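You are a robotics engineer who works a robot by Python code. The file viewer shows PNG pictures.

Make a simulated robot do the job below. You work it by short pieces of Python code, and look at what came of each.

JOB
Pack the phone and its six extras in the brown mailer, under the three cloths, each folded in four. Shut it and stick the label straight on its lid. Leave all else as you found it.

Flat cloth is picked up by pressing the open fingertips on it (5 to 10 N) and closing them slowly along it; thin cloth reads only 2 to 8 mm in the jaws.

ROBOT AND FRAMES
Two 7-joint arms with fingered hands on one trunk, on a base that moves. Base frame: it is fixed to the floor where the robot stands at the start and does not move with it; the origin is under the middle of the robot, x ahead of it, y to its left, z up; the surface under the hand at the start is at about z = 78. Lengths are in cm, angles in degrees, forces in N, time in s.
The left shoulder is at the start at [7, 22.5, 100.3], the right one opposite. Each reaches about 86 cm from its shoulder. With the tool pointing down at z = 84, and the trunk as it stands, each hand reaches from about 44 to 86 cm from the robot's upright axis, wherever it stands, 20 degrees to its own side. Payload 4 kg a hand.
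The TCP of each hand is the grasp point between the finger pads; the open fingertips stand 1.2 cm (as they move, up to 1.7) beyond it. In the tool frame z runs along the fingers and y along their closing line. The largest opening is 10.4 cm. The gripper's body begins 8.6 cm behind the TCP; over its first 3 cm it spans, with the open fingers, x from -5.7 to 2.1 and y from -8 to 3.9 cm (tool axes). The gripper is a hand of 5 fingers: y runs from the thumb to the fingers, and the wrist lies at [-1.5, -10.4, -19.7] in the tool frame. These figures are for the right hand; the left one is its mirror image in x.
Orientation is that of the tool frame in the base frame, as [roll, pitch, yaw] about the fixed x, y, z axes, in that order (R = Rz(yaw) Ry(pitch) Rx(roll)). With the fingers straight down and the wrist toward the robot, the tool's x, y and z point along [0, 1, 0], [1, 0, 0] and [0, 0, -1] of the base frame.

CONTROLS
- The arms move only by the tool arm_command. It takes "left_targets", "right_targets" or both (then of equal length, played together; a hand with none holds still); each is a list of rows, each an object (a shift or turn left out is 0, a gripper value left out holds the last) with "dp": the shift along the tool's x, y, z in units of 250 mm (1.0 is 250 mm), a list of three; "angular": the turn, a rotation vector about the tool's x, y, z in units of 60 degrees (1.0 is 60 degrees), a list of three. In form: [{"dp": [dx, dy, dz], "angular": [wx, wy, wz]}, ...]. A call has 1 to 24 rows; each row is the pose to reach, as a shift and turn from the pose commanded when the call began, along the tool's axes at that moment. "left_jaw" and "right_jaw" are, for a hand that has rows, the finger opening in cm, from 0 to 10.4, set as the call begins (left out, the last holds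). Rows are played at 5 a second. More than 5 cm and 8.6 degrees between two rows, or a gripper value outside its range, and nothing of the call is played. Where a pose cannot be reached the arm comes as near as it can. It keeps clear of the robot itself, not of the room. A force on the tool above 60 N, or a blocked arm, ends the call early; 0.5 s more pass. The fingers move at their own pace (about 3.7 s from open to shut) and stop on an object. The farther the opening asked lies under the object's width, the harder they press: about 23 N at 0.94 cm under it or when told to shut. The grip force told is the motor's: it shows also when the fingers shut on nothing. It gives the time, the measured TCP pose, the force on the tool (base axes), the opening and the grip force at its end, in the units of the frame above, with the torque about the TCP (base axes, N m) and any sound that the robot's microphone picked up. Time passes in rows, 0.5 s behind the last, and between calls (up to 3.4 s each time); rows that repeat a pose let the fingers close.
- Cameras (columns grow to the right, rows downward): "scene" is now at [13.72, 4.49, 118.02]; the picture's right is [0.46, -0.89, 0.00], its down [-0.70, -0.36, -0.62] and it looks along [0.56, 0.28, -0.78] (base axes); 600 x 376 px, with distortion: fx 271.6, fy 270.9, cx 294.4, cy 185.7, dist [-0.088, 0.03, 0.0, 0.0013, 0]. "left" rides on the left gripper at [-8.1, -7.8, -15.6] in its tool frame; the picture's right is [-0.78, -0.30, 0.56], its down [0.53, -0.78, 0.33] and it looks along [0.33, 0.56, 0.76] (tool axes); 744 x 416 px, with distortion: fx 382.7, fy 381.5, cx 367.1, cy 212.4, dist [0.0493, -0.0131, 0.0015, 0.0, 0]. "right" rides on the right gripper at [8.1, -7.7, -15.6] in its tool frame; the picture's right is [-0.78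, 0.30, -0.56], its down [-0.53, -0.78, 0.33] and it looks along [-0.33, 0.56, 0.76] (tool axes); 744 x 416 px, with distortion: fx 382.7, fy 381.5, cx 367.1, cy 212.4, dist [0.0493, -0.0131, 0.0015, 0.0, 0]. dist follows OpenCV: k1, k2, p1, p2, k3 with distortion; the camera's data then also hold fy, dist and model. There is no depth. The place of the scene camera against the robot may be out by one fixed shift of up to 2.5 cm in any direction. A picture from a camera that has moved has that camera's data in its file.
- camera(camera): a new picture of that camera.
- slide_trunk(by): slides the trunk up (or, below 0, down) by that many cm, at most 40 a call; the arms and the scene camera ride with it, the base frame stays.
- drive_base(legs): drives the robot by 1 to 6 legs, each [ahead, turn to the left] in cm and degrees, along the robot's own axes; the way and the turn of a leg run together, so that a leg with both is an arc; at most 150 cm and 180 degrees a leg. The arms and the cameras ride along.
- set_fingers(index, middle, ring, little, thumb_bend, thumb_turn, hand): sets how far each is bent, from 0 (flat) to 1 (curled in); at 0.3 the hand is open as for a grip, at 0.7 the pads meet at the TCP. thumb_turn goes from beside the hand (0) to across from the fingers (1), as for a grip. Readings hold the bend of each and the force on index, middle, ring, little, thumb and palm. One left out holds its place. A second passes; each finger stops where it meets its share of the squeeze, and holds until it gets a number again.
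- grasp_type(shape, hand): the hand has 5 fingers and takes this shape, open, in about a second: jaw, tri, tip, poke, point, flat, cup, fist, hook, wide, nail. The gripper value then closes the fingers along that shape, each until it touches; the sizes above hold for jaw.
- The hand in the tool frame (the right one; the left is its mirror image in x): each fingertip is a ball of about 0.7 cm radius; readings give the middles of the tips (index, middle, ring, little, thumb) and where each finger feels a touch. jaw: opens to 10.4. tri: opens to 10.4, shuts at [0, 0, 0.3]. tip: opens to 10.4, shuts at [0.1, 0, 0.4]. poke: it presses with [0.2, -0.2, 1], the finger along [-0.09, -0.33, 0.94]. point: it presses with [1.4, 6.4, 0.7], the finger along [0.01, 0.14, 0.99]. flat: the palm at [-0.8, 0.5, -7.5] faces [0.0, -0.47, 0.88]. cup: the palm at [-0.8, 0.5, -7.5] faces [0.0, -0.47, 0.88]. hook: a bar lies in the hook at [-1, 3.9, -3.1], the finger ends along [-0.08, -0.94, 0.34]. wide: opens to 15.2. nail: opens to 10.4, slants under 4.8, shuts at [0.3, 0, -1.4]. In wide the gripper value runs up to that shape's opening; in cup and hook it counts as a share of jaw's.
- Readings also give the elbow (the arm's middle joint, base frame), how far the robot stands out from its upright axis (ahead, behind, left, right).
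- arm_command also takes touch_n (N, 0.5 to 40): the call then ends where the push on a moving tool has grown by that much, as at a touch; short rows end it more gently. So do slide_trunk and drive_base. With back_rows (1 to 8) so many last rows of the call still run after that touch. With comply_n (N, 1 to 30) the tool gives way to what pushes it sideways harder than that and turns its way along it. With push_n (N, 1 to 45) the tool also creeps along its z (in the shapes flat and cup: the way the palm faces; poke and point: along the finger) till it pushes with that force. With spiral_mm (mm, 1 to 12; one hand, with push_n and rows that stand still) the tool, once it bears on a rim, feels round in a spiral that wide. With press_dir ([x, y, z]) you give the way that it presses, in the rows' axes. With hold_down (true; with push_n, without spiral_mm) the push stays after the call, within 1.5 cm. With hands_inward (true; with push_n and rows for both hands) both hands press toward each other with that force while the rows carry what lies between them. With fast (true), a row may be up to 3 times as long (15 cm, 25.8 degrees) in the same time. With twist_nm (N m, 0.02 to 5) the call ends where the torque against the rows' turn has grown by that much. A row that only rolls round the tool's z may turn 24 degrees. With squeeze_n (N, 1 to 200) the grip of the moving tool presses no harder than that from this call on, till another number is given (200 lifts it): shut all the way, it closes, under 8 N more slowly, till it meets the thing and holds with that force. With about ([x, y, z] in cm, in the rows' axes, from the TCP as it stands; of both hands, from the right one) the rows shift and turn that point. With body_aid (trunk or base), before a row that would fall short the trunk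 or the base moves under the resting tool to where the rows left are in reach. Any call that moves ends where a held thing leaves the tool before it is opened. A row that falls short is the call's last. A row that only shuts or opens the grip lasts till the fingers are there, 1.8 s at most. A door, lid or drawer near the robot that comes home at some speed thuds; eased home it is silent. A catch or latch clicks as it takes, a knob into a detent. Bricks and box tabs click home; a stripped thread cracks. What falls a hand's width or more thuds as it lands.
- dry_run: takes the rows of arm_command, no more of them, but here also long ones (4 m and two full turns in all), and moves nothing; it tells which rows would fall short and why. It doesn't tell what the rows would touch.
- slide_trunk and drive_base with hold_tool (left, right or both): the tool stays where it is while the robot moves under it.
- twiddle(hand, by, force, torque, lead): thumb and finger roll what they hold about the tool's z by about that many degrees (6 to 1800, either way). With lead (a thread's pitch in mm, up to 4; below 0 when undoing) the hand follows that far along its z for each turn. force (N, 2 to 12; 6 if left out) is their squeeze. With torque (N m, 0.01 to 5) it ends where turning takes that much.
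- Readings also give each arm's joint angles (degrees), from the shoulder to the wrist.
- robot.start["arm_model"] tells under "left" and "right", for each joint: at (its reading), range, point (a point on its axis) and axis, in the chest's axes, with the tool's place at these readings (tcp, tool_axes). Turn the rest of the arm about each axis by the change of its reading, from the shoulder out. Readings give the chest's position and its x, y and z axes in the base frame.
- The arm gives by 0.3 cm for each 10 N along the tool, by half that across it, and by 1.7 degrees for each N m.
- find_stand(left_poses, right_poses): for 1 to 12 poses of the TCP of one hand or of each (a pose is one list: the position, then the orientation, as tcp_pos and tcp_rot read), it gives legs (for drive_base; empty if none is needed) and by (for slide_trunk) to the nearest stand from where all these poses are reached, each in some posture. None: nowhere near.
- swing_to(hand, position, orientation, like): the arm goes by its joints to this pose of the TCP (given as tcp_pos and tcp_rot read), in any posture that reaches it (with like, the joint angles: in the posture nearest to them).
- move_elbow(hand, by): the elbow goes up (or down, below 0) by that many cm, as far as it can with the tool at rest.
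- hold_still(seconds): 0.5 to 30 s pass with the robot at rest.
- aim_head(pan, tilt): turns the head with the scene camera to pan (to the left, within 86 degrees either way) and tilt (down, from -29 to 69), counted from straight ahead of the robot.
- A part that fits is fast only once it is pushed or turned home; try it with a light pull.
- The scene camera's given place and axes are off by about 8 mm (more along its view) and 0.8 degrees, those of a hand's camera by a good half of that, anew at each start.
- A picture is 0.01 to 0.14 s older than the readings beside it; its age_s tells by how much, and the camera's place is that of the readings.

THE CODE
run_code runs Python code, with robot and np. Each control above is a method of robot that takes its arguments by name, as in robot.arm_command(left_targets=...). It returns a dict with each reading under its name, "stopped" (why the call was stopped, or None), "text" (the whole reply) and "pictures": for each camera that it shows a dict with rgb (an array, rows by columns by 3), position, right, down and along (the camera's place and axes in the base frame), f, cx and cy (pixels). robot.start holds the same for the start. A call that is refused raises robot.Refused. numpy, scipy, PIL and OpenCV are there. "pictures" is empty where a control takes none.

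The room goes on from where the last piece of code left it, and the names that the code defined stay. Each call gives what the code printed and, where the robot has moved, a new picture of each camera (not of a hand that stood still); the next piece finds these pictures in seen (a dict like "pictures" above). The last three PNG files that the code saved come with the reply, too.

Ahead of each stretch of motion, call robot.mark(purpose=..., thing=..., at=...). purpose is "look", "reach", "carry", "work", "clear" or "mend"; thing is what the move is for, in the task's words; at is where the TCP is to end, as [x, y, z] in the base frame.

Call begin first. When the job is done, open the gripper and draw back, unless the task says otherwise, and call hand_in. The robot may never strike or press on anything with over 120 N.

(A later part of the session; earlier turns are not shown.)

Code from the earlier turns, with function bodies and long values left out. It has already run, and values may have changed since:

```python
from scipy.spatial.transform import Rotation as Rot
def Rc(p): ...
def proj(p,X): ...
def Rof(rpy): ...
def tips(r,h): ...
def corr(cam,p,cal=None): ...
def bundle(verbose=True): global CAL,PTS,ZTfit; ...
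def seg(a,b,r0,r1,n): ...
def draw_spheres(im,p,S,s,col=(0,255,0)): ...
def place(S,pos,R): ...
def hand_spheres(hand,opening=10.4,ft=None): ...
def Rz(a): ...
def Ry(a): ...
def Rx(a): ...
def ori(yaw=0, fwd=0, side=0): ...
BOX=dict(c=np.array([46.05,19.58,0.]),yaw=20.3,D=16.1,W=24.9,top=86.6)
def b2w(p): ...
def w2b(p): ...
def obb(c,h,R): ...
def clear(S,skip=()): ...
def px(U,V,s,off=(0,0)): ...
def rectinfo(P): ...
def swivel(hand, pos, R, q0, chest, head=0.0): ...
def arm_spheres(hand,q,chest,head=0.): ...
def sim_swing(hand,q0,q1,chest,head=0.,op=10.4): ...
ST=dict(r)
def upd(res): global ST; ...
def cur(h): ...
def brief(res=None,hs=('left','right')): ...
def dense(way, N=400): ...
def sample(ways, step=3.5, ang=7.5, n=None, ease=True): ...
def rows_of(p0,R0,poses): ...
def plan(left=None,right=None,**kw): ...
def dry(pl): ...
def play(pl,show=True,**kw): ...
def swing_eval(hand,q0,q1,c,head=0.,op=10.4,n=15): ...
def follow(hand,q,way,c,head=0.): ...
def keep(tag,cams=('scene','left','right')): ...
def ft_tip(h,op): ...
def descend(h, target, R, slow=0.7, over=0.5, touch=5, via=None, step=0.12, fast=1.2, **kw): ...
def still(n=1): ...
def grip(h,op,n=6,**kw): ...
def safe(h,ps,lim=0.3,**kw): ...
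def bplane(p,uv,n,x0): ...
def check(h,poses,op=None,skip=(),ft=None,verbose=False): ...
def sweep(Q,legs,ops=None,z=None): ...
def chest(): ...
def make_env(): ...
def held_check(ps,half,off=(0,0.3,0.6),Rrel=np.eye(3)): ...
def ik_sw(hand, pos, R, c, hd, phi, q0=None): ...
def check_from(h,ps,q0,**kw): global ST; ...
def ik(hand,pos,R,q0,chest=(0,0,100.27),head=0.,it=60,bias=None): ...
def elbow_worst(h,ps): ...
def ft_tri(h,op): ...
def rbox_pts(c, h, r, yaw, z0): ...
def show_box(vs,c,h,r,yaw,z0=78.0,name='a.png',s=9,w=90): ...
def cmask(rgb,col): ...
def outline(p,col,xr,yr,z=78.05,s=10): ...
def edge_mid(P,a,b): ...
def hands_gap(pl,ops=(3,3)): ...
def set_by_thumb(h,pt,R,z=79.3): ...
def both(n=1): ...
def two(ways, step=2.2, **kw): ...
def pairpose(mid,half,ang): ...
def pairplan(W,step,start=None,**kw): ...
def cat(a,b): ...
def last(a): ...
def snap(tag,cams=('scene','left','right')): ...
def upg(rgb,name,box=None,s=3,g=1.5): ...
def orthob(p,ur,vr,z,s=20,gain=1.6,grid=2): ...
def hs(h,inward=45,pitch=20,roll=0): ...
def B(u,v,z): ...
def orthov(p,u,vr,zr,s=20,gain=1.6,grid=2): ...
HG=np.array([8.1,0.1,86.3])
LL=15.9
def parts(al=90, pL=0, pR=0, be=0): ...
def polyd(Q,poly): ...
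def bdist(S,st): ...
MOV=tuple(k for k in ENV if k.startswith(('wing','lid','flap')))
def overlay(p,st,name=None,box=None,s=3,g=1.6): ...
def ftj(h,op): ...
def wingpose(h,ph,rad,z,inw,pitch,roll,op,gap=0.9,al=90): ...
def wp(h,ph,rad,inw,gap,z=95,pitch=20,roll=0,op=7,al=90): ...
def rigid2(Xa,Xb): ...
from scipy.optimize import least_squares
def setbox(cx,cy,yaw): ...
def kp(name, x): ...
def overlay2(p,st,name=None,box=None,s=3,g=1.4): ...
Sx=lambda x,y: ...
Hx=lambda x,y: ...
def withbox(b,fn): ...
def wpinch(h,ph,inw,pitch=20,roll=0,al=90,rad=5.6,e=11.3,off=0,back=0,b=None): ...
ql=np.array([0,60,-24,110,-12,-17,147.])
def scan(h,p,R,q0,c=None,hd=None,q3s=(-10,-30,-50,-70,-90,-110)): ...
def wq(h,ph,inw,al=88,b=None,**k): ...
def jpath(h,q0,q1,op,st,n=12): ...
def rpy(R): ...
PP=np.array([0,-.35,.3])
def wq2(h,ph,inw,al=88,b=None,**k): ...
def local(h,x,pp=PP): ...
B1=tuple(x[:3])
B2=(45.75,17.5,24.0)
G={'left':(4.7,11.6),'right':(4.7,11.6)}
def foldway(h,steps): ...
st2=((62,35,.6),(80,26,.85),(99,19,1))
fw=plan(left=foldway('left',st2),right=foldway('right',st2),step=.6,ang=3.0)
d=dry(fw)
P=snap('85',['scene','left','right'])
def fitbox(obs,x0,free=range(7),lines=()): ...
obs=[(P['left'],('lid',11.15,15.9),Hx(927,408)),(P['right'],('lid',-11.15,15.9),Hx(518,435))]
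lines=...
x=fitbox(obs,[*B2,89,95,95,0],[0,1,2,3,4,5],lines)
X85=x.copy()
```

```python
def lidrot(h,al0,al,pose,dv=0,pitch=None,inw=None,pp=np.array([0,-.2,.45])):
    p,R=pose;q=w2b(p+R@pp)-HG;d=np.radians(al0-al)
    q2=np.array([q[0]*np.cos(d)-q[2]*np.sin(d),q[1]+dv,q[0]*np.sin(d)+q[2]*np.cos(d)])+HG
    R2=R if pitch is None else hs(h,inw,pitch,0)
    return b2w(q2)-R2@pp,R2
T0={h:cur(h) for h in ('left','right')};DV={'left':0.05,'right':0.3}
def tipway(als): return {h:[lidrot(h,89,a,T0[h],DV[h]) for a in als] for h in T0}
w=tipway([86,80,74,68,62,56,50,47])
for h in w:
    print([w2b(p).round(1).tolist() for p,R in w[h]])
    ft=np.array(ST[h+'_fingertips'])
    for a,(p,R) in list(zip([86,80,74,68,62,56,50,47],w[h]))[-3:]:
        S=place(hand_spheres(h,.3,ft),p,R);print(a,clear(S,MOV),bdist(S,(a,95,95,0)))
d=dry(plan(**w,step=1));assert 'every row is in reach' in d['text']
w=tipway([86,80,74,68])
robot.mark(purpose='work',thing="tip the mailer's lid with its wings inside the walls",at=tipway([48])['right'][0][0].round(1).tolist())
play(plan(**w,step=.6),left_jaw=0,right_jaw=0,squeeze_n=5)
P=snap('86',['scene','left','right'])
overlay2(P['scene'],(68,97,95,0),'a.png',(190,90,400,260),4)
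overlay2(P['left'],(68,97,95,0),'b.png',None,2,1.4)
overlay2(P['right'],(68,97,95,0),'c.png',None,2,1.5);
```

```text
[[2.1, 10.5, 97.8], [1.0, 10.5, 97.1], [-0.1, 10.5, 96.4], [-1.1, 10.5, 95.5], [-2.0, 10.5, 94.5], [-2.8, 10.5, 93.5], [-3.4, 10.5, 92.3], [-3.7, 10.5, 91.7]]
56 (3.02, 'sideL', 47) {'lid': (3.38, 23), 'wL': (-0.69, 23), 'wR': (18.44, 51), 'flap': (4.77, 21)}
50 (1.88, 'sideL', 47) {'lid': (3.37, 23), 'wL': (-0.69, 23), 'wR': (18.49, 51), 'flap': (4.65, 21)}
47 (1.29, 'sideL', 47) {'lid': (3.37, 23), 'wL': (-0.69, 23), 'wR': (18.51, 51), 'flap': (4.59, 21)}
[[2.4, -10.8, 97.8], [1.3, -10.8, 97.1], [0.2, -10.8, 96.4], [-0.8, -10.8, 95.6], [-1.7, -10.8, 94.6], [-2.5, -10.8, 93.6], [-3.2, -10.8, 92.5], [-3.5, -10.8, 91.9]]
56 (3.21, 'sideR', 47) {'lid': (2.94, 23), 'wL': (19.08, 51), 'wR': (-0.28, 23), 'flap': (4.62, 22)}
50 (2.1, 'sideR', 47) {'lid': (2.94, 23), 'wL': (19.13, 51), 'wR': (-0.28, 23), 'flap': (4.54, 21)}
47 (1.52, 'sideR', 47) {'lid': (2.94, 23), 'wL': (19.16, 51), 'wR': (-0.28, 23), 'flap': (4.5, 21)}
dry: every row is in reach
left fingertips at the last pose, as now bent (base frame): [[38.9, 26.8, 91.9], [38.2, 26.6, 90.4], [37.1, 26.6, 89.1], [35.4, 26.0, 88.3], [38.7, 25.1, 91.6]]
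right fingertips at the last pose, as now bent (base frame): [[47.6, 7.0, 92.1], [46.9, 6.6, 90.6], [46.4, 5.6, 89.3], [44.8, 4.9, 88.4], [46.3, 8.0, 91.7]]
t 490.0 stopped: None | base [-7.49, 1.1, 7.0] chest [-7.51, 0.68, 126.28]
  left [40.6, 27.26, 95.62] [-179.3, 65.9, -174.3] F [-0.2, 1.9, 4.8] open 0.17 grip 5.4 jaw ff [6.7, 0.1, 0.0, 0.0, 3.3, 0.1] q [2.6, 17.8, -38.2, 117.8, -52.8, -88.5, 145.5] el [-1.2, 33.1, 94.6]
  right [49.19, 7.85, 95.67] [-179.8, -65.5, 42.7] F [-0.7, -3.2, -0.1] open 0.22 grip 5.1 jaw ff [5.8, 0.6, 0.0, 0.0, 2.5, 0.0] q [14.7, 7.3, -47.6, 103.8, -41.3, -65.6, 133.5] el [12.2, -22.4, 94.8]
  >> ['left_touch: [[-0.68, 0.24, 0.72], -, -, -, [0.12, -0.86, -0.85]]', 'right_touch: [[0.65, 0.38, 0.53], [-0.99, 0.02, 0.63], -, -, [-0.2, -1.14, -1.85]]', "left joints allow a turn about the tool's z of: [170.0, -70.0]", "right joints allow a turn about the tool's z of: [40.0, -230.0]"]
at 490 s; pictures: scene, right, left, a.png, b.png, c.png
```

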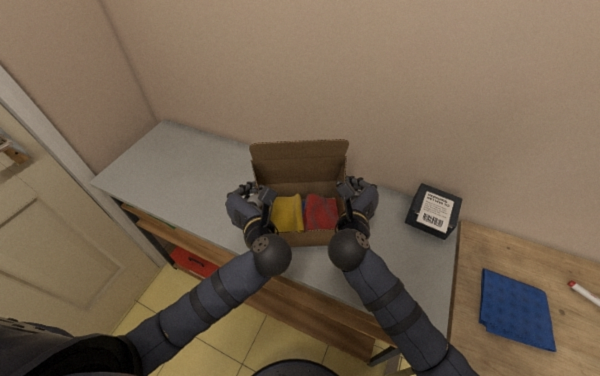

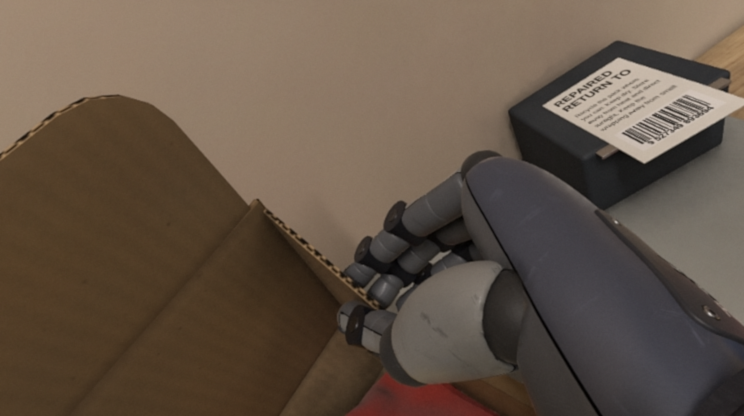

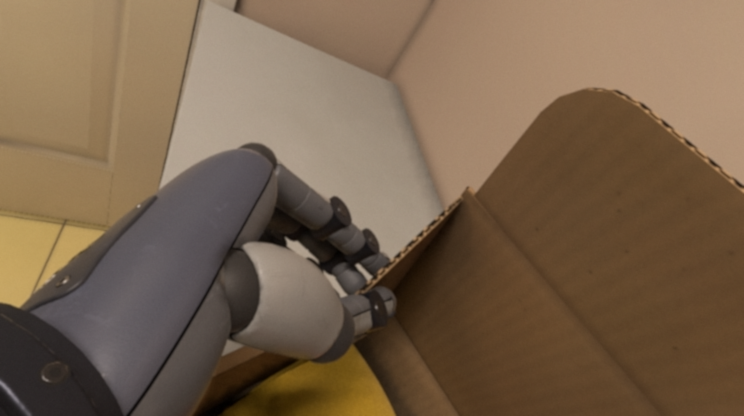

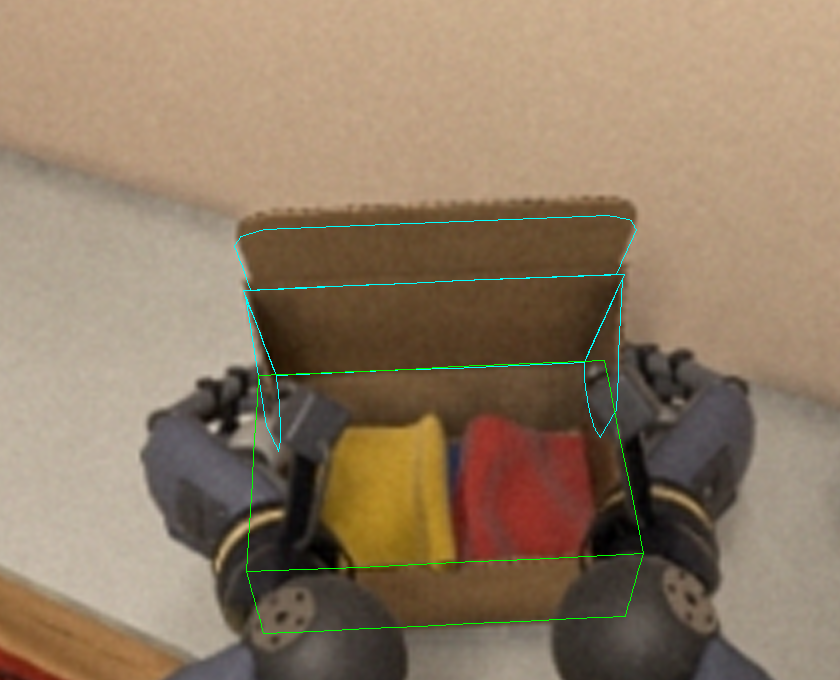

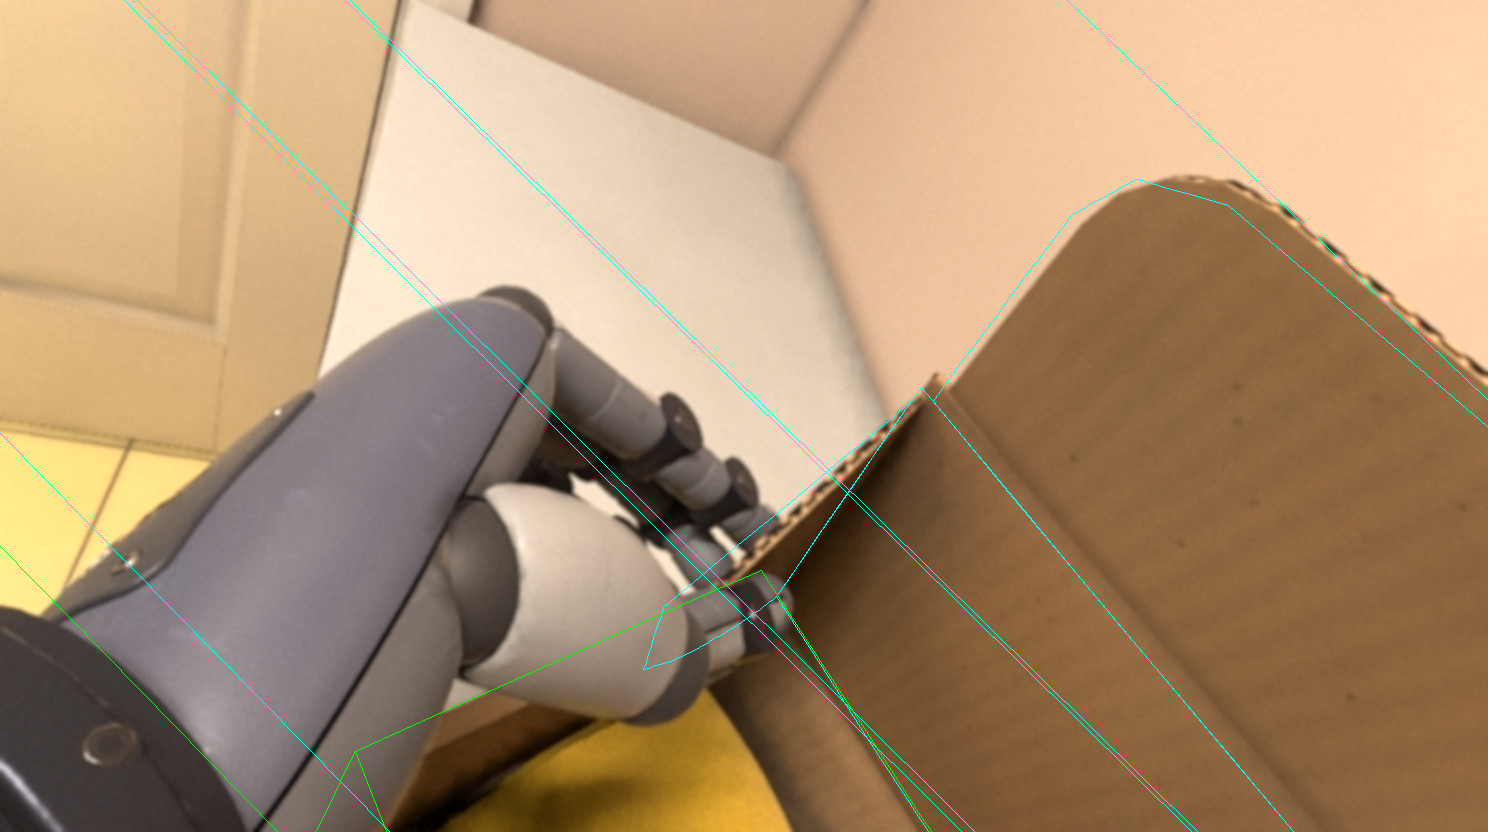

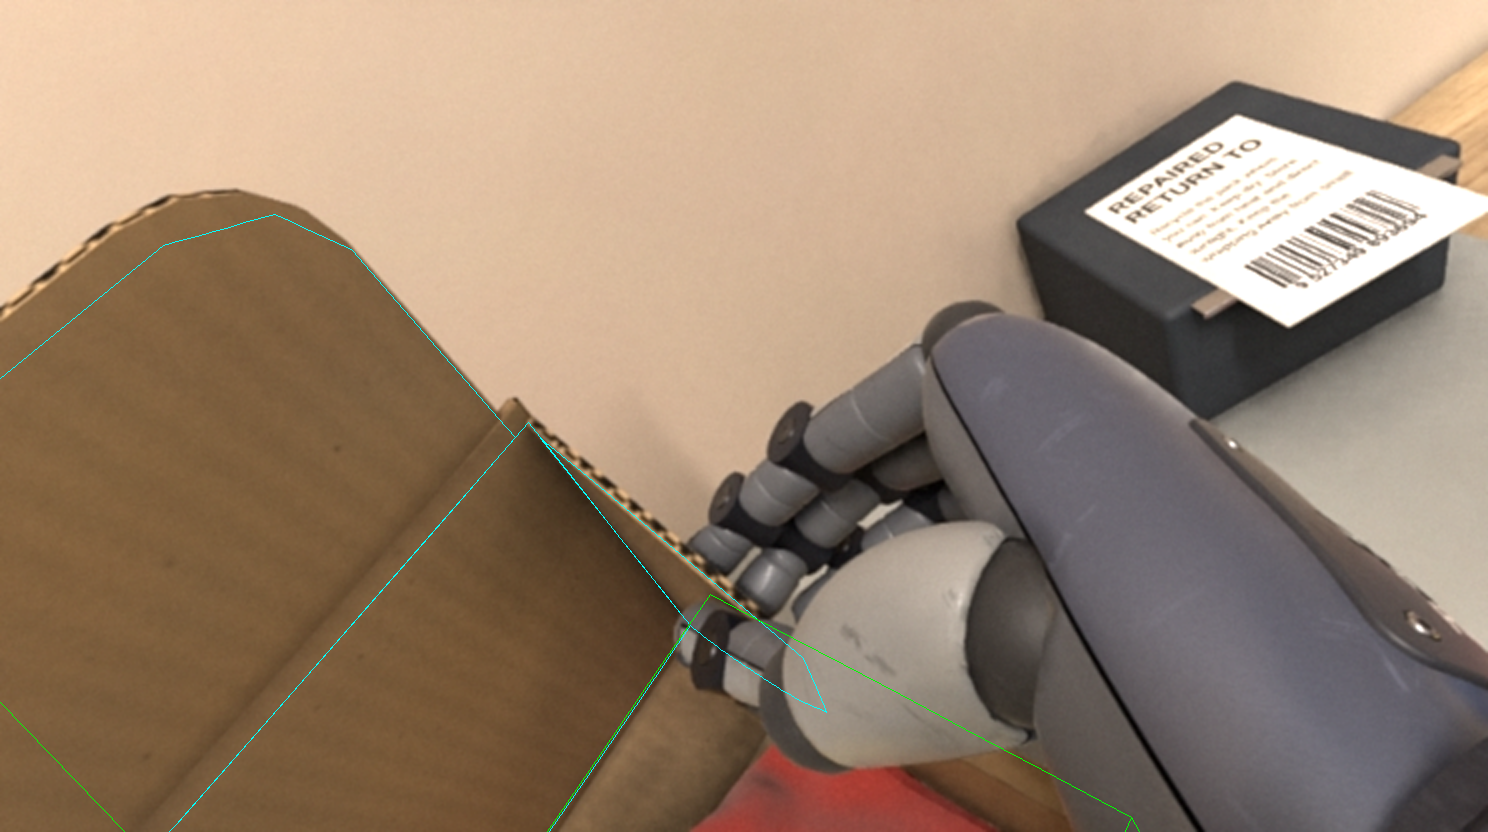

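```python
DV={'left':0.3,'right':0.2}
w=tipway([62,56,49])
play(plan(**w,step=.7))
P=snap('87',['scene','left','right'])
overlay2(P['scene'],(51,95,95,0),'a.png',(190,90,400,260),4)
overlay2(P['left'],(51,95,95,0),'b.png',None,2,1.4)
overlay2(P['right'],(51,95,95,0),'c.png',None,2,1.5);
```

```text
t 492.1 stopped: None | base [-7.48, 1.1, 7.0] chest [-7.51, 0.66, 126.31]
  left [38.21, 26.65, 92.15] [-179.5, 65.4, -174.4] F [-0.5, 0.5, 3.0] open 0.07 grip 5.0 jaw ff [5.9, 0.0, 0.1, 0.0, 3.4, 0.0] q [-1.7, 18.8, -40.5, 115.7, -56.1, -87.5, 151.3] el [-3.7, 33.3, 94.6]
  right [46.87, 6.86, 92.25] [-179.5, -65.4, 42.6] F [-1.6, -1.6, -0.5] open 0.19 grip 5.3 jaw ff [5.3, 0.1, 0.1, 0.0, 2.8, 0.0] q [9.7, 9.3, -48.4, 103.5, -45.9, -62.4, 138.0] el [9.5, -23.8, 94.2]
  >> ['left_touch: [[-0.72, 0.05, 0.58], -, -, -, [0.12, -0.85, -0.26]]', 'right_touch: [[0.73, 0.35, 0.57], -, -, -, [-0.18, -0.6, -0.25]]', "left joints allow a turn about the tool's z of: [170.0, -80.0]", "right joints allow a turn about the tool's z of: [50.0, -240.0]"]
at 492 s; pictures: scene, right, left, a.png, b.png, c.png
```

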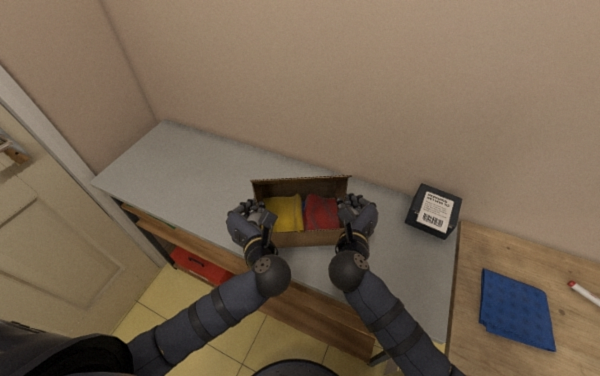

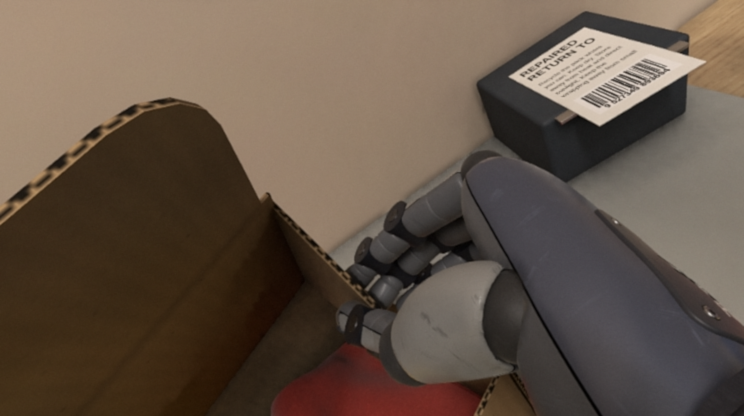

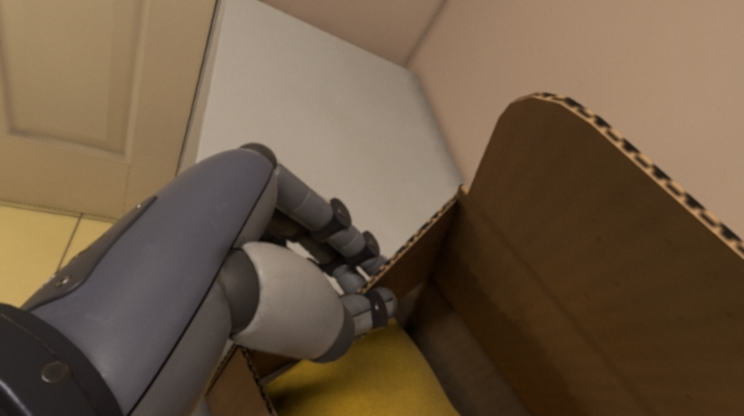

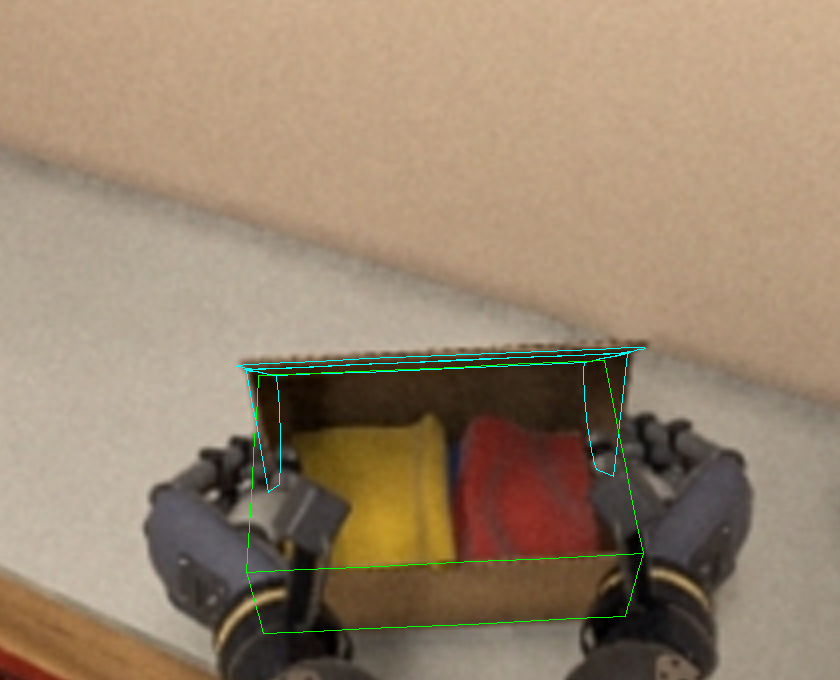

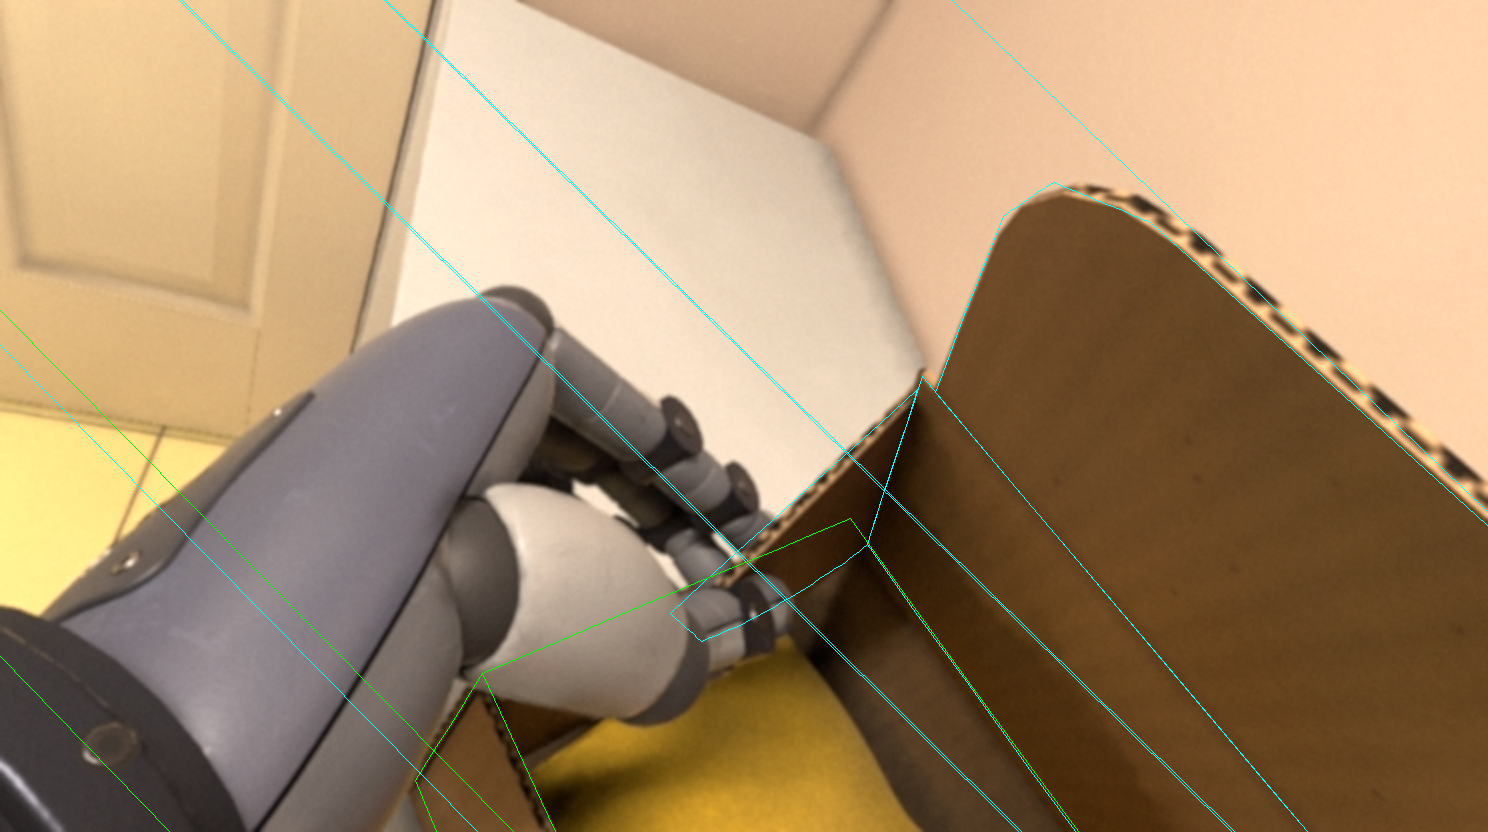

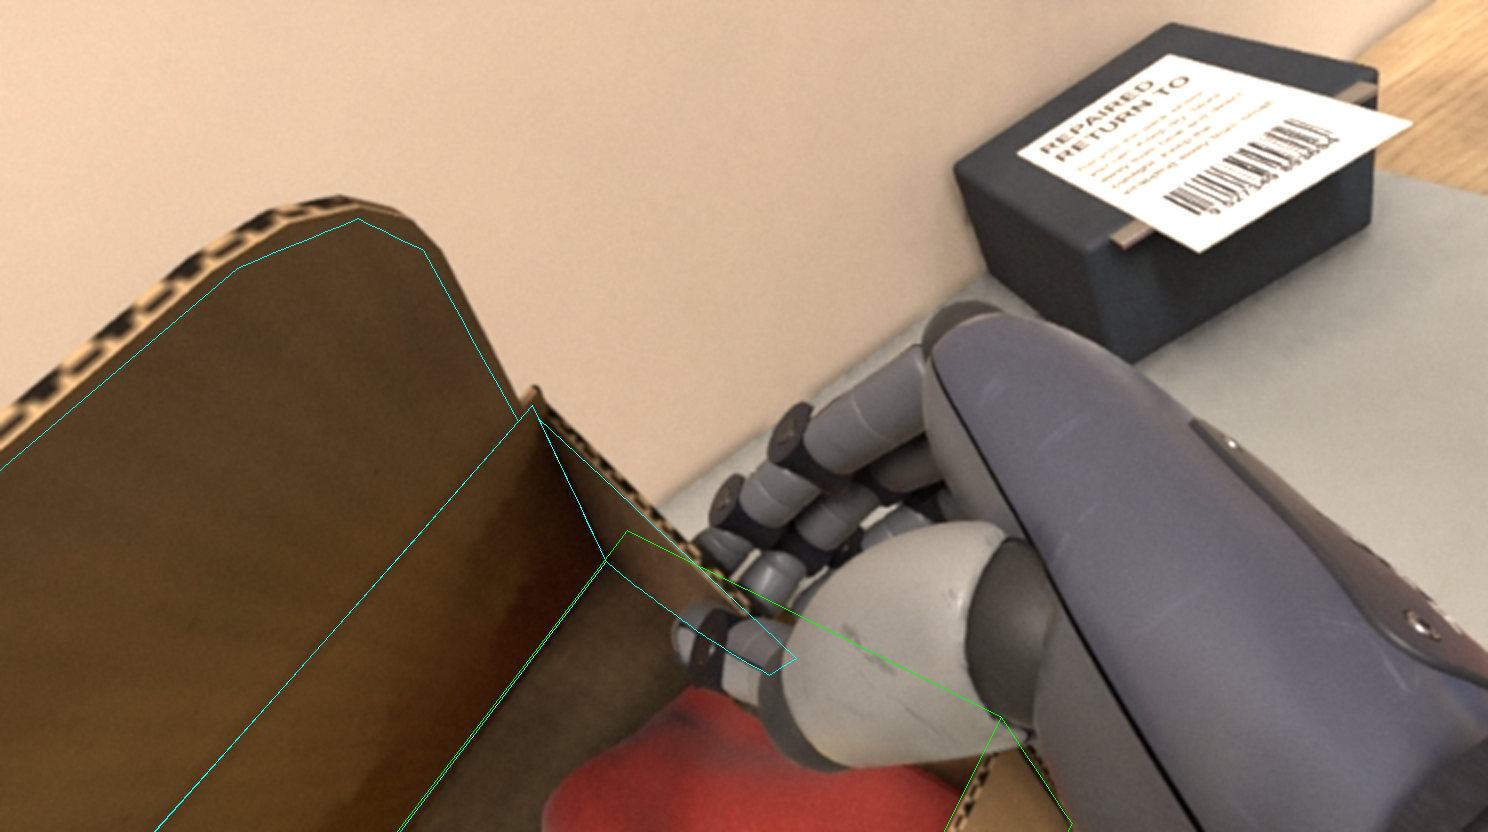

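```python
obs=[(P['left'],('lid',11.15,15.9),Hx(921,372)),(P['right'],('lid',-11.15,15.9),Hx(536,390)),(P['scene'],('flap',10.2,7.2),Sx(240,361)),(P['scene'],('flap',-10.2,7.2),Sx(647,343))]
lines=[(P['left'],('wL',0,15.2),('wL',7.4,12.6),Hx(735,580)),(P['right'],('wR',0,15.2),('wR',7.4,12.6),Hx(750,606)),
(P['scene'],(-8.1,12.5,86.4),(-8.1,-12.5,86.4),Sx(560,558)),(P['scene'],(-8.1,12.5,86.4),(-8.1,-12.5,86.4),Sx(360,567)),
(P['scene'],(-8.1,12.5,78),(-8.1,-12.5,78),Sx(370,628)),(P['scene'],(-8.1,12.5,78),(-8.1,-12.5,78),Sx(570,619)),
(P['left'],(-8.0,12.5,86.4),(-8.0,0,86.4),Hx(520,765)),(P['right'],(-8.0,-12.5,86.4),(-8.0,0,86.4),Hx(972,795)),
(P['left'],('flap',8.9,7.8),('flap',-8.9,7.8),Hx(1330,345)),(P['right'],('flap',8.9,7.8),('flap',-8.9,7.8),Hx(100,350))]
x=fitbox(obs,[*X85[:3],52,95,95,0],range(7),lines);X87=x.copy();setbox(*x[:3])
def flapface(al,be,b,v,off=.95):
    c,e1,e2,_=parts(al,90,90,be)['flap'];no=np.cross(e1,e2);no*=np.sign(no@[np.sin(np.radians(al-be)),0,np.cos(np.radians(al-be))])
    return c+e2*b+e1*(v-.1)+no*off
def lidface(al,a,v,off=.95):
    c,e1,e2,_=parts(al)['lid'];return c+e2*(LL-a)+e1*(v-.1)+off*np.array([np.sin(np.radians(al)),0,np.cos(np.radians(al))])
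def thumbpose(al,be,b,v,fwd,op,off=.95):
    R=ori(BOX['yaw'],fwd);return b2w(flapface(al,be,b,v,off))-R@ftj('right',op)[4],R
AL=x[3]
SL=place(hand_spheres('left',.3,np.array(ST['left_fingertips'])),*cur('left'))
for be in (50,60,70,80): print(be,bdist(SL,(AL,95,95,be))['flap'])
for be,b,fw_ in ((0,6.2,-12),(30,6,-6),(62,5.8,2),(85,5.4,12),(106,5.2,22)):
    p,R=thumbpose(AL,be,b,1,fw_,6.9);S=place(hand_spheres('right',6.9),p,R)
    D=np.linalg.norm(S[:,None,:3]-SL[None,:,:3],axis=2)-S[:,None,3]-SL[None,:,3]
    print(be,w2b(p).round(1),bdist(S,(AL,92,92,be)),D.min().round(1),[q for q in scan('right',p,R,ql,q3s=(-30,-60,-90))])
```

```text
fit [45.49 18.01 22.66 51.65 99.48 94.67 -0.63] res [[2.3, 1.7], [-0.6, 5.0], [0.8, -0.1], [-1.1, 0.4], [-0.0, 0.0], [-0.0, 0.0], [-0.8, 0.0], [-0.7, 0.0], [-0.8, 0.0], [-0.8, 0.0], [-0.3, 0.0], [-0.1, 0.0], [-1.0, 0.0], [0.9, 0.0]]
50 (1.69, 49)
60 (0.65, 49)
70 (-0.22, 50)
80 (-0.67, 50)
0 [ -0.6   1.  103.7] {'lid': (5.13, 31), 'wL': (10.53, 23), 'wR': (10.09, 47), 'flap': (-0.11, 55)} 10.5 [[46, -24, -30, 80, 177, 107, -159], [65, -5, -60, 80, -143, 98, -131], [88, 1, -90, 80, -114, 78, -115]]
30 [ -2.7   1.  101.7] {'lid': (2.68, 31), 'wL': (9.44, 23), 'wR': (8.53, 47), 'flap': (-0.16, 55)} 8.5 [[34, -26, -30, 91, 167, 103, -164], [58, -2, -60, 91, -153, 99, -129], [84, 5, -90, 91, -125, 79, -107]]
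62 [-3.4  1.  99.1] {'lid': (0.98, 31), 'wL': (8.98, 23), 'wR': (7.53, 47), 'flap': (-0.17, 55)} 6.1 [[22, -28, -30, 97, 157, 91, -169], [49, -1, -60, 97, -166, 95, -130], [77, 7, -90, 97, -141, 80, -102]]
85 [-2.7  1.  97.8] {'lid': (1.19, 31), 'wL': (9.02, 23), 'wR': (7.47, 47), 'flap': (-0.15, 55)} 2.7 [[12, -29, -30, 101, 152, 76, -173], [41, 0, -60, 101, 180, 87, -131], [70, 8, -90, 101, -158, 81, -99]]
106 [-1.7  1.  97. ] {'lid': (1.83, 31), 'wL': (9.17, 23), 'wR': (7.58, 47), 'flap': (-0.13, 55)} 0.1 [[5, -28, -30, 102, 149, 60, -173], [34, 1, -60, 102, 167, 77, -131], [63, 9, -90, 102, -175, 79, -98]]
at 492 s; pictures: none, as the robot has not moved
```

```python
OPC=6.9;VT=0.5
p0,R0=cur('right');F0=thumbpose(AL,-6,6.2,VT,-10,OPC,off=1.6)
from scipy.spatial.transform import Slerp
sl=Slerp([0,1],Rot.from_matrix([R0,F0[1]]));Ri=lambda t:sl(t).as_matrix()
way=[(B(-6.0,-11.9,93.4),R0),(B(-9.5,-14,96),Ri(.08)),(B(-11.5,-14.5,103),Ri(.35)),(B(-9,-10,109.5),Ri(.68)),(B(-3,-3,109.5),Ri(.93)),(F0[0]+[0,0,1.5],F0[1]),F0]
pl=plan(right=way,step=2.6,ang=7.5);print(len(pl['right']))
pl['right']=[(p0,R0)]+pl['right']
c,hd=chest();AL_=arm_spheres('left',np.array(ST['left_joint angles']),c,hd);SLA=np.r_[SL,AL_];q=ST['right_joint angles']
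for i,(p,R) in enumerate(pl['right']):
    op=min(OPC,.2+2.8*.2*(i+1));q,e,el=ik('right',p,R,q,c,hd);S=np.r_[place(hand_spheres('right',op),p,R),arm_spheres('right',q,c,hd)]
    D=np.linalg.norm(S[:,None,:3]-SLA[None,:,:3],axis=2)-S[:,None,3]-SLA[None,:,3];bd=bdist(S,(AL,95,90,0))
    print(i,w2b(p).round(1),bd['wR'],bd['flap'],clear(S,MOV),D.min().round(1),q.round(),e)
d=dry(pl)
```

```text
19
0 [ -3.  -10.8  92.2] (-0.32, 23) (5.1, 21) (1.86, 'sideR', 47) 6.1 [ 10.   9. -48. 103. -46. -62. 138.] 0.0
1 [ -4.2 -11.2  92.6] (0.3, 23) (5.27, 22) (2.39, 'sideR', 47) 6.5 [  8.  11. -48. 106. -46. -63. 137.] 0.0
2 [ -6.4 -12.1  93.6] (1.15, 55) (5.65, 23) (3.78, 'front', 47) 7.8 [  6.  13. -48. 112. -45. -65. 136.] 0.0
3 [ -8.3 -13.3  94.8] (3.39, 55) (6.63, 23) (5.98, 'front', 39) 10.3 [  5.  18. -48. 118. -41. -66. 131.] 0.0
4 [ -9.8 -14.1  96.7] (5.84, 55) (7.0, 23) (8.42, 'front', 39) 13.1 [  6.  22. -47. 125. -33. -69. 122.] 0.0
5 [-10.7 -14.3  98.8] (7.3, 23) (6.54, 23) (10.82, 'front', 39) 15.5 [ 10.  25. -47. 131. -23. -74. 113.] 0.0
6 [-11.3 -14.5 100.8] (8.39, 23) (5.95, 23) (12.99, 'front', 39) 16.9 [ 15.  28. -46. 134. -14. -80. 105.] 0.0
7 [-11.5 -14.5 102.6] (9.14, 23) (5.47, 23) (14.94, 'front', 39) 16.6 [ 21.  29. -45. 136.  -4. -85.  98.] 0.0
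8 [-11.4 -14.3 104.5] (9.64, 23) (5.03, 23) (16.77, 'front', 39) 16.0 [ 27.  28. -44. 137.   5. -90.  91.] 0.0
9 [-10.9 -13.4 106.5] (10.11, 23) (4.39, 23) (18.61, 'front', 39) 15.1 [ 35.  26. -43. 135.  14. -97.  85.] 0.0
10 [-10.3 -12.2 108.3] (10.55, 31) (4.11, 23) (20.22, 'front', 39) 14.1 [  42.   23.  -44.  132.   21. -102.   80.] 0.0
11 [ -9.4 -10.8 109.3] (10.53, 31) (4.19, 31) (20.42, 'wall', 35) 13.1 [  48.   19.  -45.  127.   26. -105.   75.] 0.0
12 [ -8.5  -9.2 109.5] (10.02, 31) (3.68, 31) (19.79, 'wall', 43) 12.2 [  52.   16.  -47.  122.   30. -107.   71.] 0.0
13 [ -7.   -7.4 109.5] (9.62, 39) (4.12, 31) (18.81, 'wall', 43) 11.4 [  57.   12.  -49.  114.   33. -107.   66.] 0.0
14 [ -5.2  -5.4 109.5] (9.68, 39) (4.33, 55) (17.8, 'wall', 43) 10.8 [  61.    8.  -51.  106.   35. -107.   61.] 0.0
15 [ -3.5  -3.5 109.5] (10.46, 39) (3.78, 55) (16.85, 'wall', 43) 10.6 [  64.    4.  -53.   98.   37. -106.   56.] 0.0
16 [ -1.7  -1.7 109. ] (11.35, 39) (3.32, 55) (15.98, 'wall', 43) 10.8 [  67.   -0.  -55.   90.   37. -104.   52.] 0.0
17 [ -0.2  -0.2 107.6] (11.84, 39) (2.69, 55) (15.2, 'wall', 43) 11.2 [  68.   -4.  -57.   82.   37. -101.   49.] 0.0
18 [  0.5   0.5 105.3] (11.36, 39) (1.75, 55) (14.85, 'wall', 43) 11.5 [ 67.  -5. -59.  79.  36. -98.  48.] 0.0
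19 [  0.5   0.5 104.4] (10.84, 47) (1.19, 55) (14.85, 'wall', 43) 11.6 [ 66.  -5. -59.  79.  36. -97.  48.] 0.01
dry: every row is in reach
right fingertips at the last pose, as now bent (base frame): [[46.1, 19.7, 103.6], [46.6, 18.2, 103.7], [47.6, 16.9, 104.0], [47.9, 15.4, 105.3], [44.7, 18.6, 104.0]]
at 492 s; pictures: scene
```

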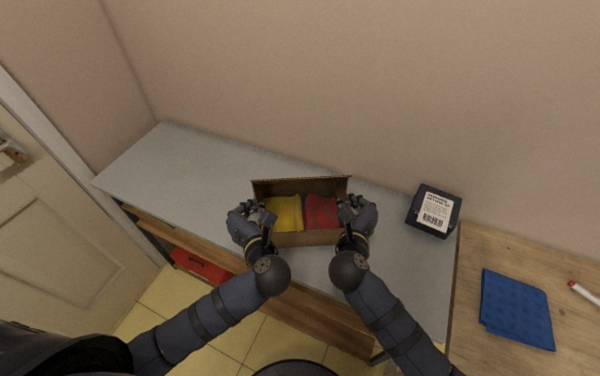

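```python
pl['right']=[(p0,R0)]+pl['right']
pl['left']=[cur('left')]*len(pl['right'])
robot.mark(purpose='reach',thing="the lid's front flap",at=F0[0].round(1).tolist())
play(pl,right_jaw=OPC,left_jaw=0,squeeze_n=9)
print(ST['right_fingertips'])
P=snap('88',['scene','left','right'])
overlay2(P['scene'],(AL,97,90,0),'a.png',(190,90,400,260),4)
overlay2(P['left'],(AL,97,90,0),'b.png',None,2,1.4)
overlay2(P['right'],(AL,97,90,0),'c.png',None,2,1.3);
```

```text
t 497.9 stopped: None | base [-7.49, 1.1, 7.0] chest [-7.44, 0.73, 126.24]
  right [45.72, 19.1, 104.1] [-169.6, 0.3, 113.1] F [-0.2, 0.0, 1.8] open 6.96 grip 0.0 jaw ff [0.1, 0.0, 0.0, 0.1, 0.1, 0.0] q [73.7, -1.6, -70.0, 78.0, 46.8, -90.9, 54.4] el [33.5, -14.2, 117.7]
  left [38.33, 26.6, 91.99] [-179.5, 65.3, -174.4] F [-1.1, 0.8, 2.8] open 0.1 grip 9.1 jaw ff [6.6, 1.3, 0.0, 0.0, 6.2, 0.0] q [-1.6, 18.6, -40.5, 115.5, -56.1, -87.4, 151.3] el [-3.6, 33.2, 94.5]
  >> ['left_touch: [[-0.6, -0.01, 0.49], [1.01, -0.31, 0.39], -, -, [0.13, -0.57, 0.13]]', "left joints allow a turn about the tool's z of: [170.0, -80.0]", "right joints allow a turn about the tool's z of: [60.0, -100.0]"]
[[0.56, 4.11, 0.41], [-1.15, 4.08, 0.47], [-2.7, 4.2, 0.11], [-4.18, 4.31, -1.28], [-0.06, -4.23, 0.32]]
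at 498 s; pictures: scene, right, a.png, b.png, c.png
```

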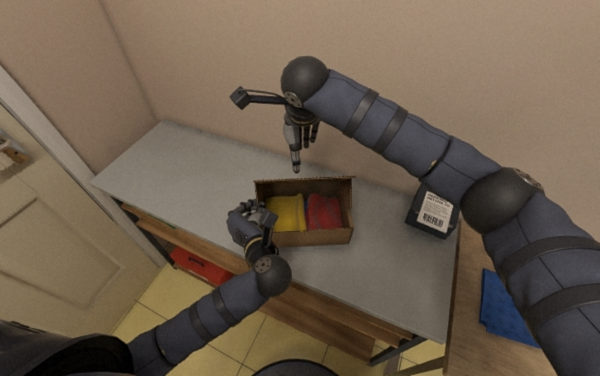

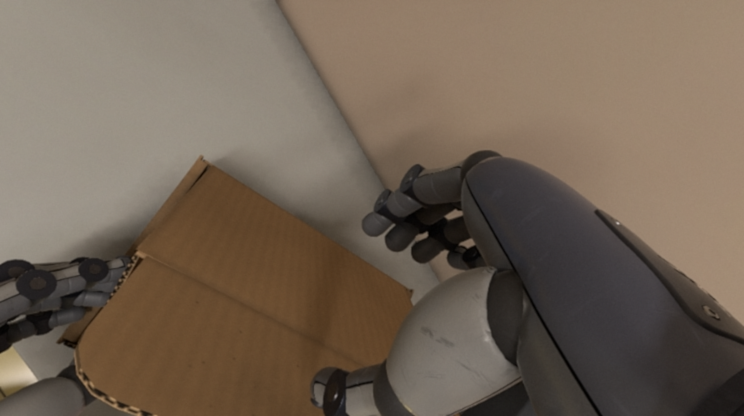

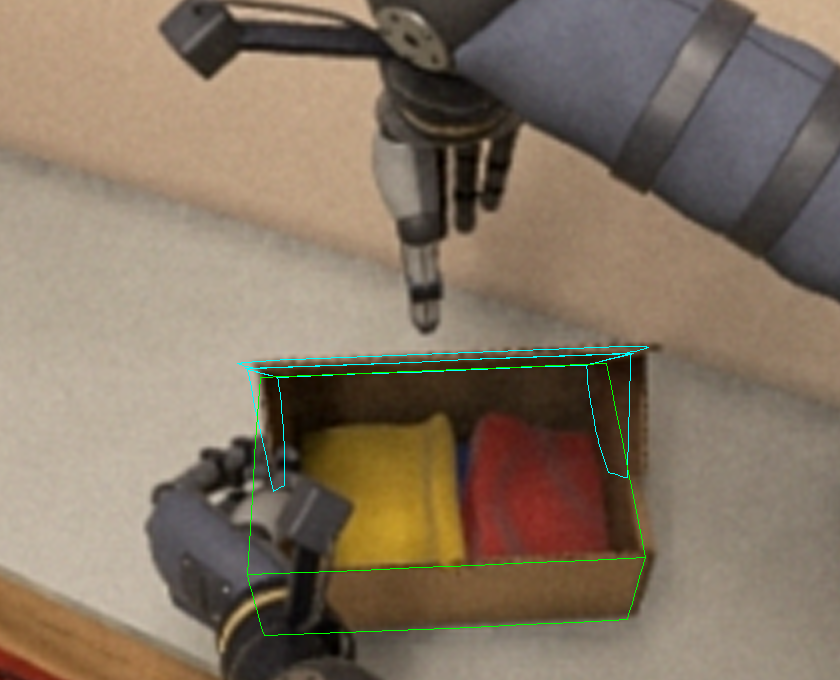

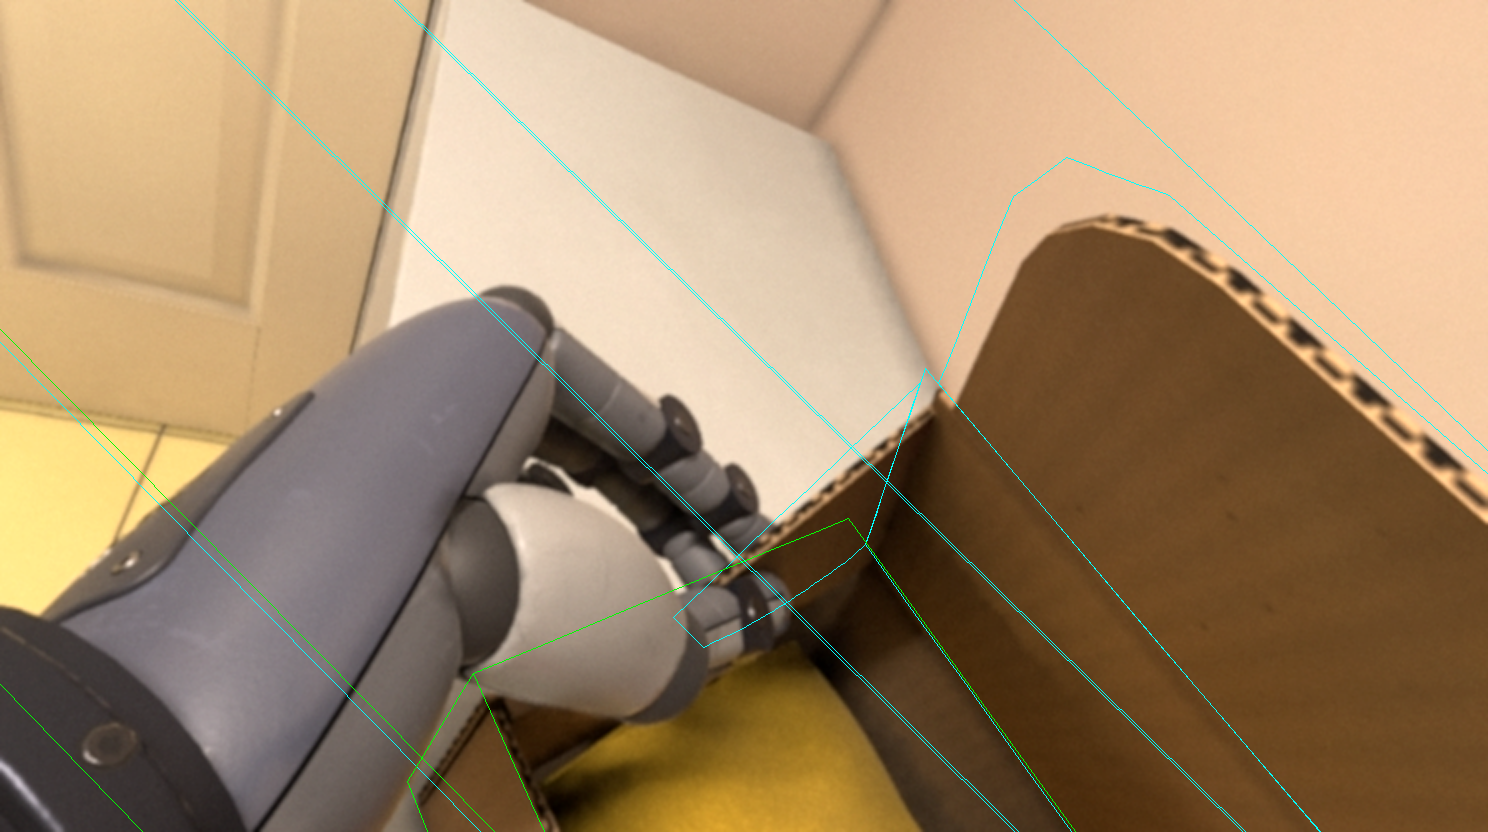

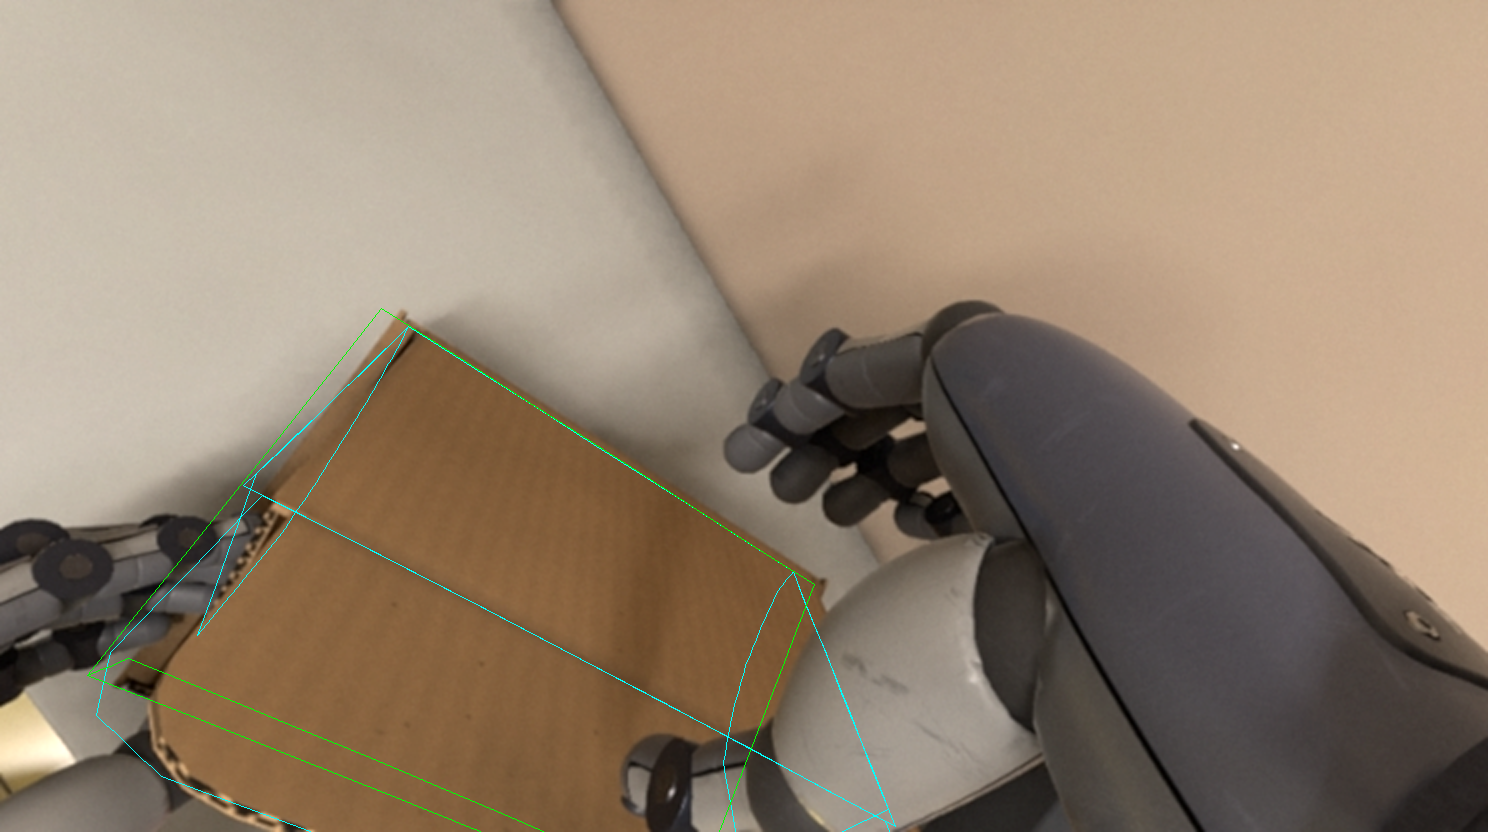

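```python
obs=[(P['left'],('lid',11.15,15.9),Hx(940,392)),(P['scene'],('flap',10.2,7.2),Sx(251,361)),(P['scene'],('flap',-10.2,7.2),Sx(660,347)),
(P['right'],(8.1,12.5,86.4),Hx(403,312)),(P['right'],(-8.1,12.5,86.4),Hx(114,684)),(P['right'],('lid',11.15,15.9),Hx(273,507)),
(P['scene'],(-8.1,-12.5,86.4),Sx(655,553)),(P['scene'],(-8.1,-12.5,78),Sx(637,615))]
lines=[(P['left'],('wL',0,15.2),('wL',7.4,12.6),Hx(735,578)),(P['left'],(-8.0,12.5,86.4),(-8.0,0,86.4),Hx(525,765)),
(P['left'],('flap',8.9,7.8),('flap',-8.9,7.8),Hx(1330,360)),(P['right'],('flap',8.9,7.8),('flap',-8.9,7.8),Hx(260,818)),(P['scene'],('wR',0,15.2),('wR',7.4,12.6),Sx(644,465))]
x=fitbox(obs,X87,range(7),lines);X88=x.copy();setbox(*x[:3])
upg(P['scene']['rgb'],'a.png',(310,165,370,250),12,1.8)
overlay2(P['scene'],x[3:],'b.png',(230,150,380,260),7);
```

```text
fit [45.88 17.37 22.76 50.87 92.9  87.1  -0.73] res [[0.5, 3.2], [1.8, 0.8], [-0.5, 0.2], [-2.3, 2.3], [-0.4, -1.1], [-0.6, -1.6], [0.3, 0.4], [0.0, 0.6], [0.0, 0.0], [-1.1, 0.0], [-0.3, 0.0], [0.8, 0.0], [-0.0, 0.0]]
at 498 s; pictures: a.png, b.png
```

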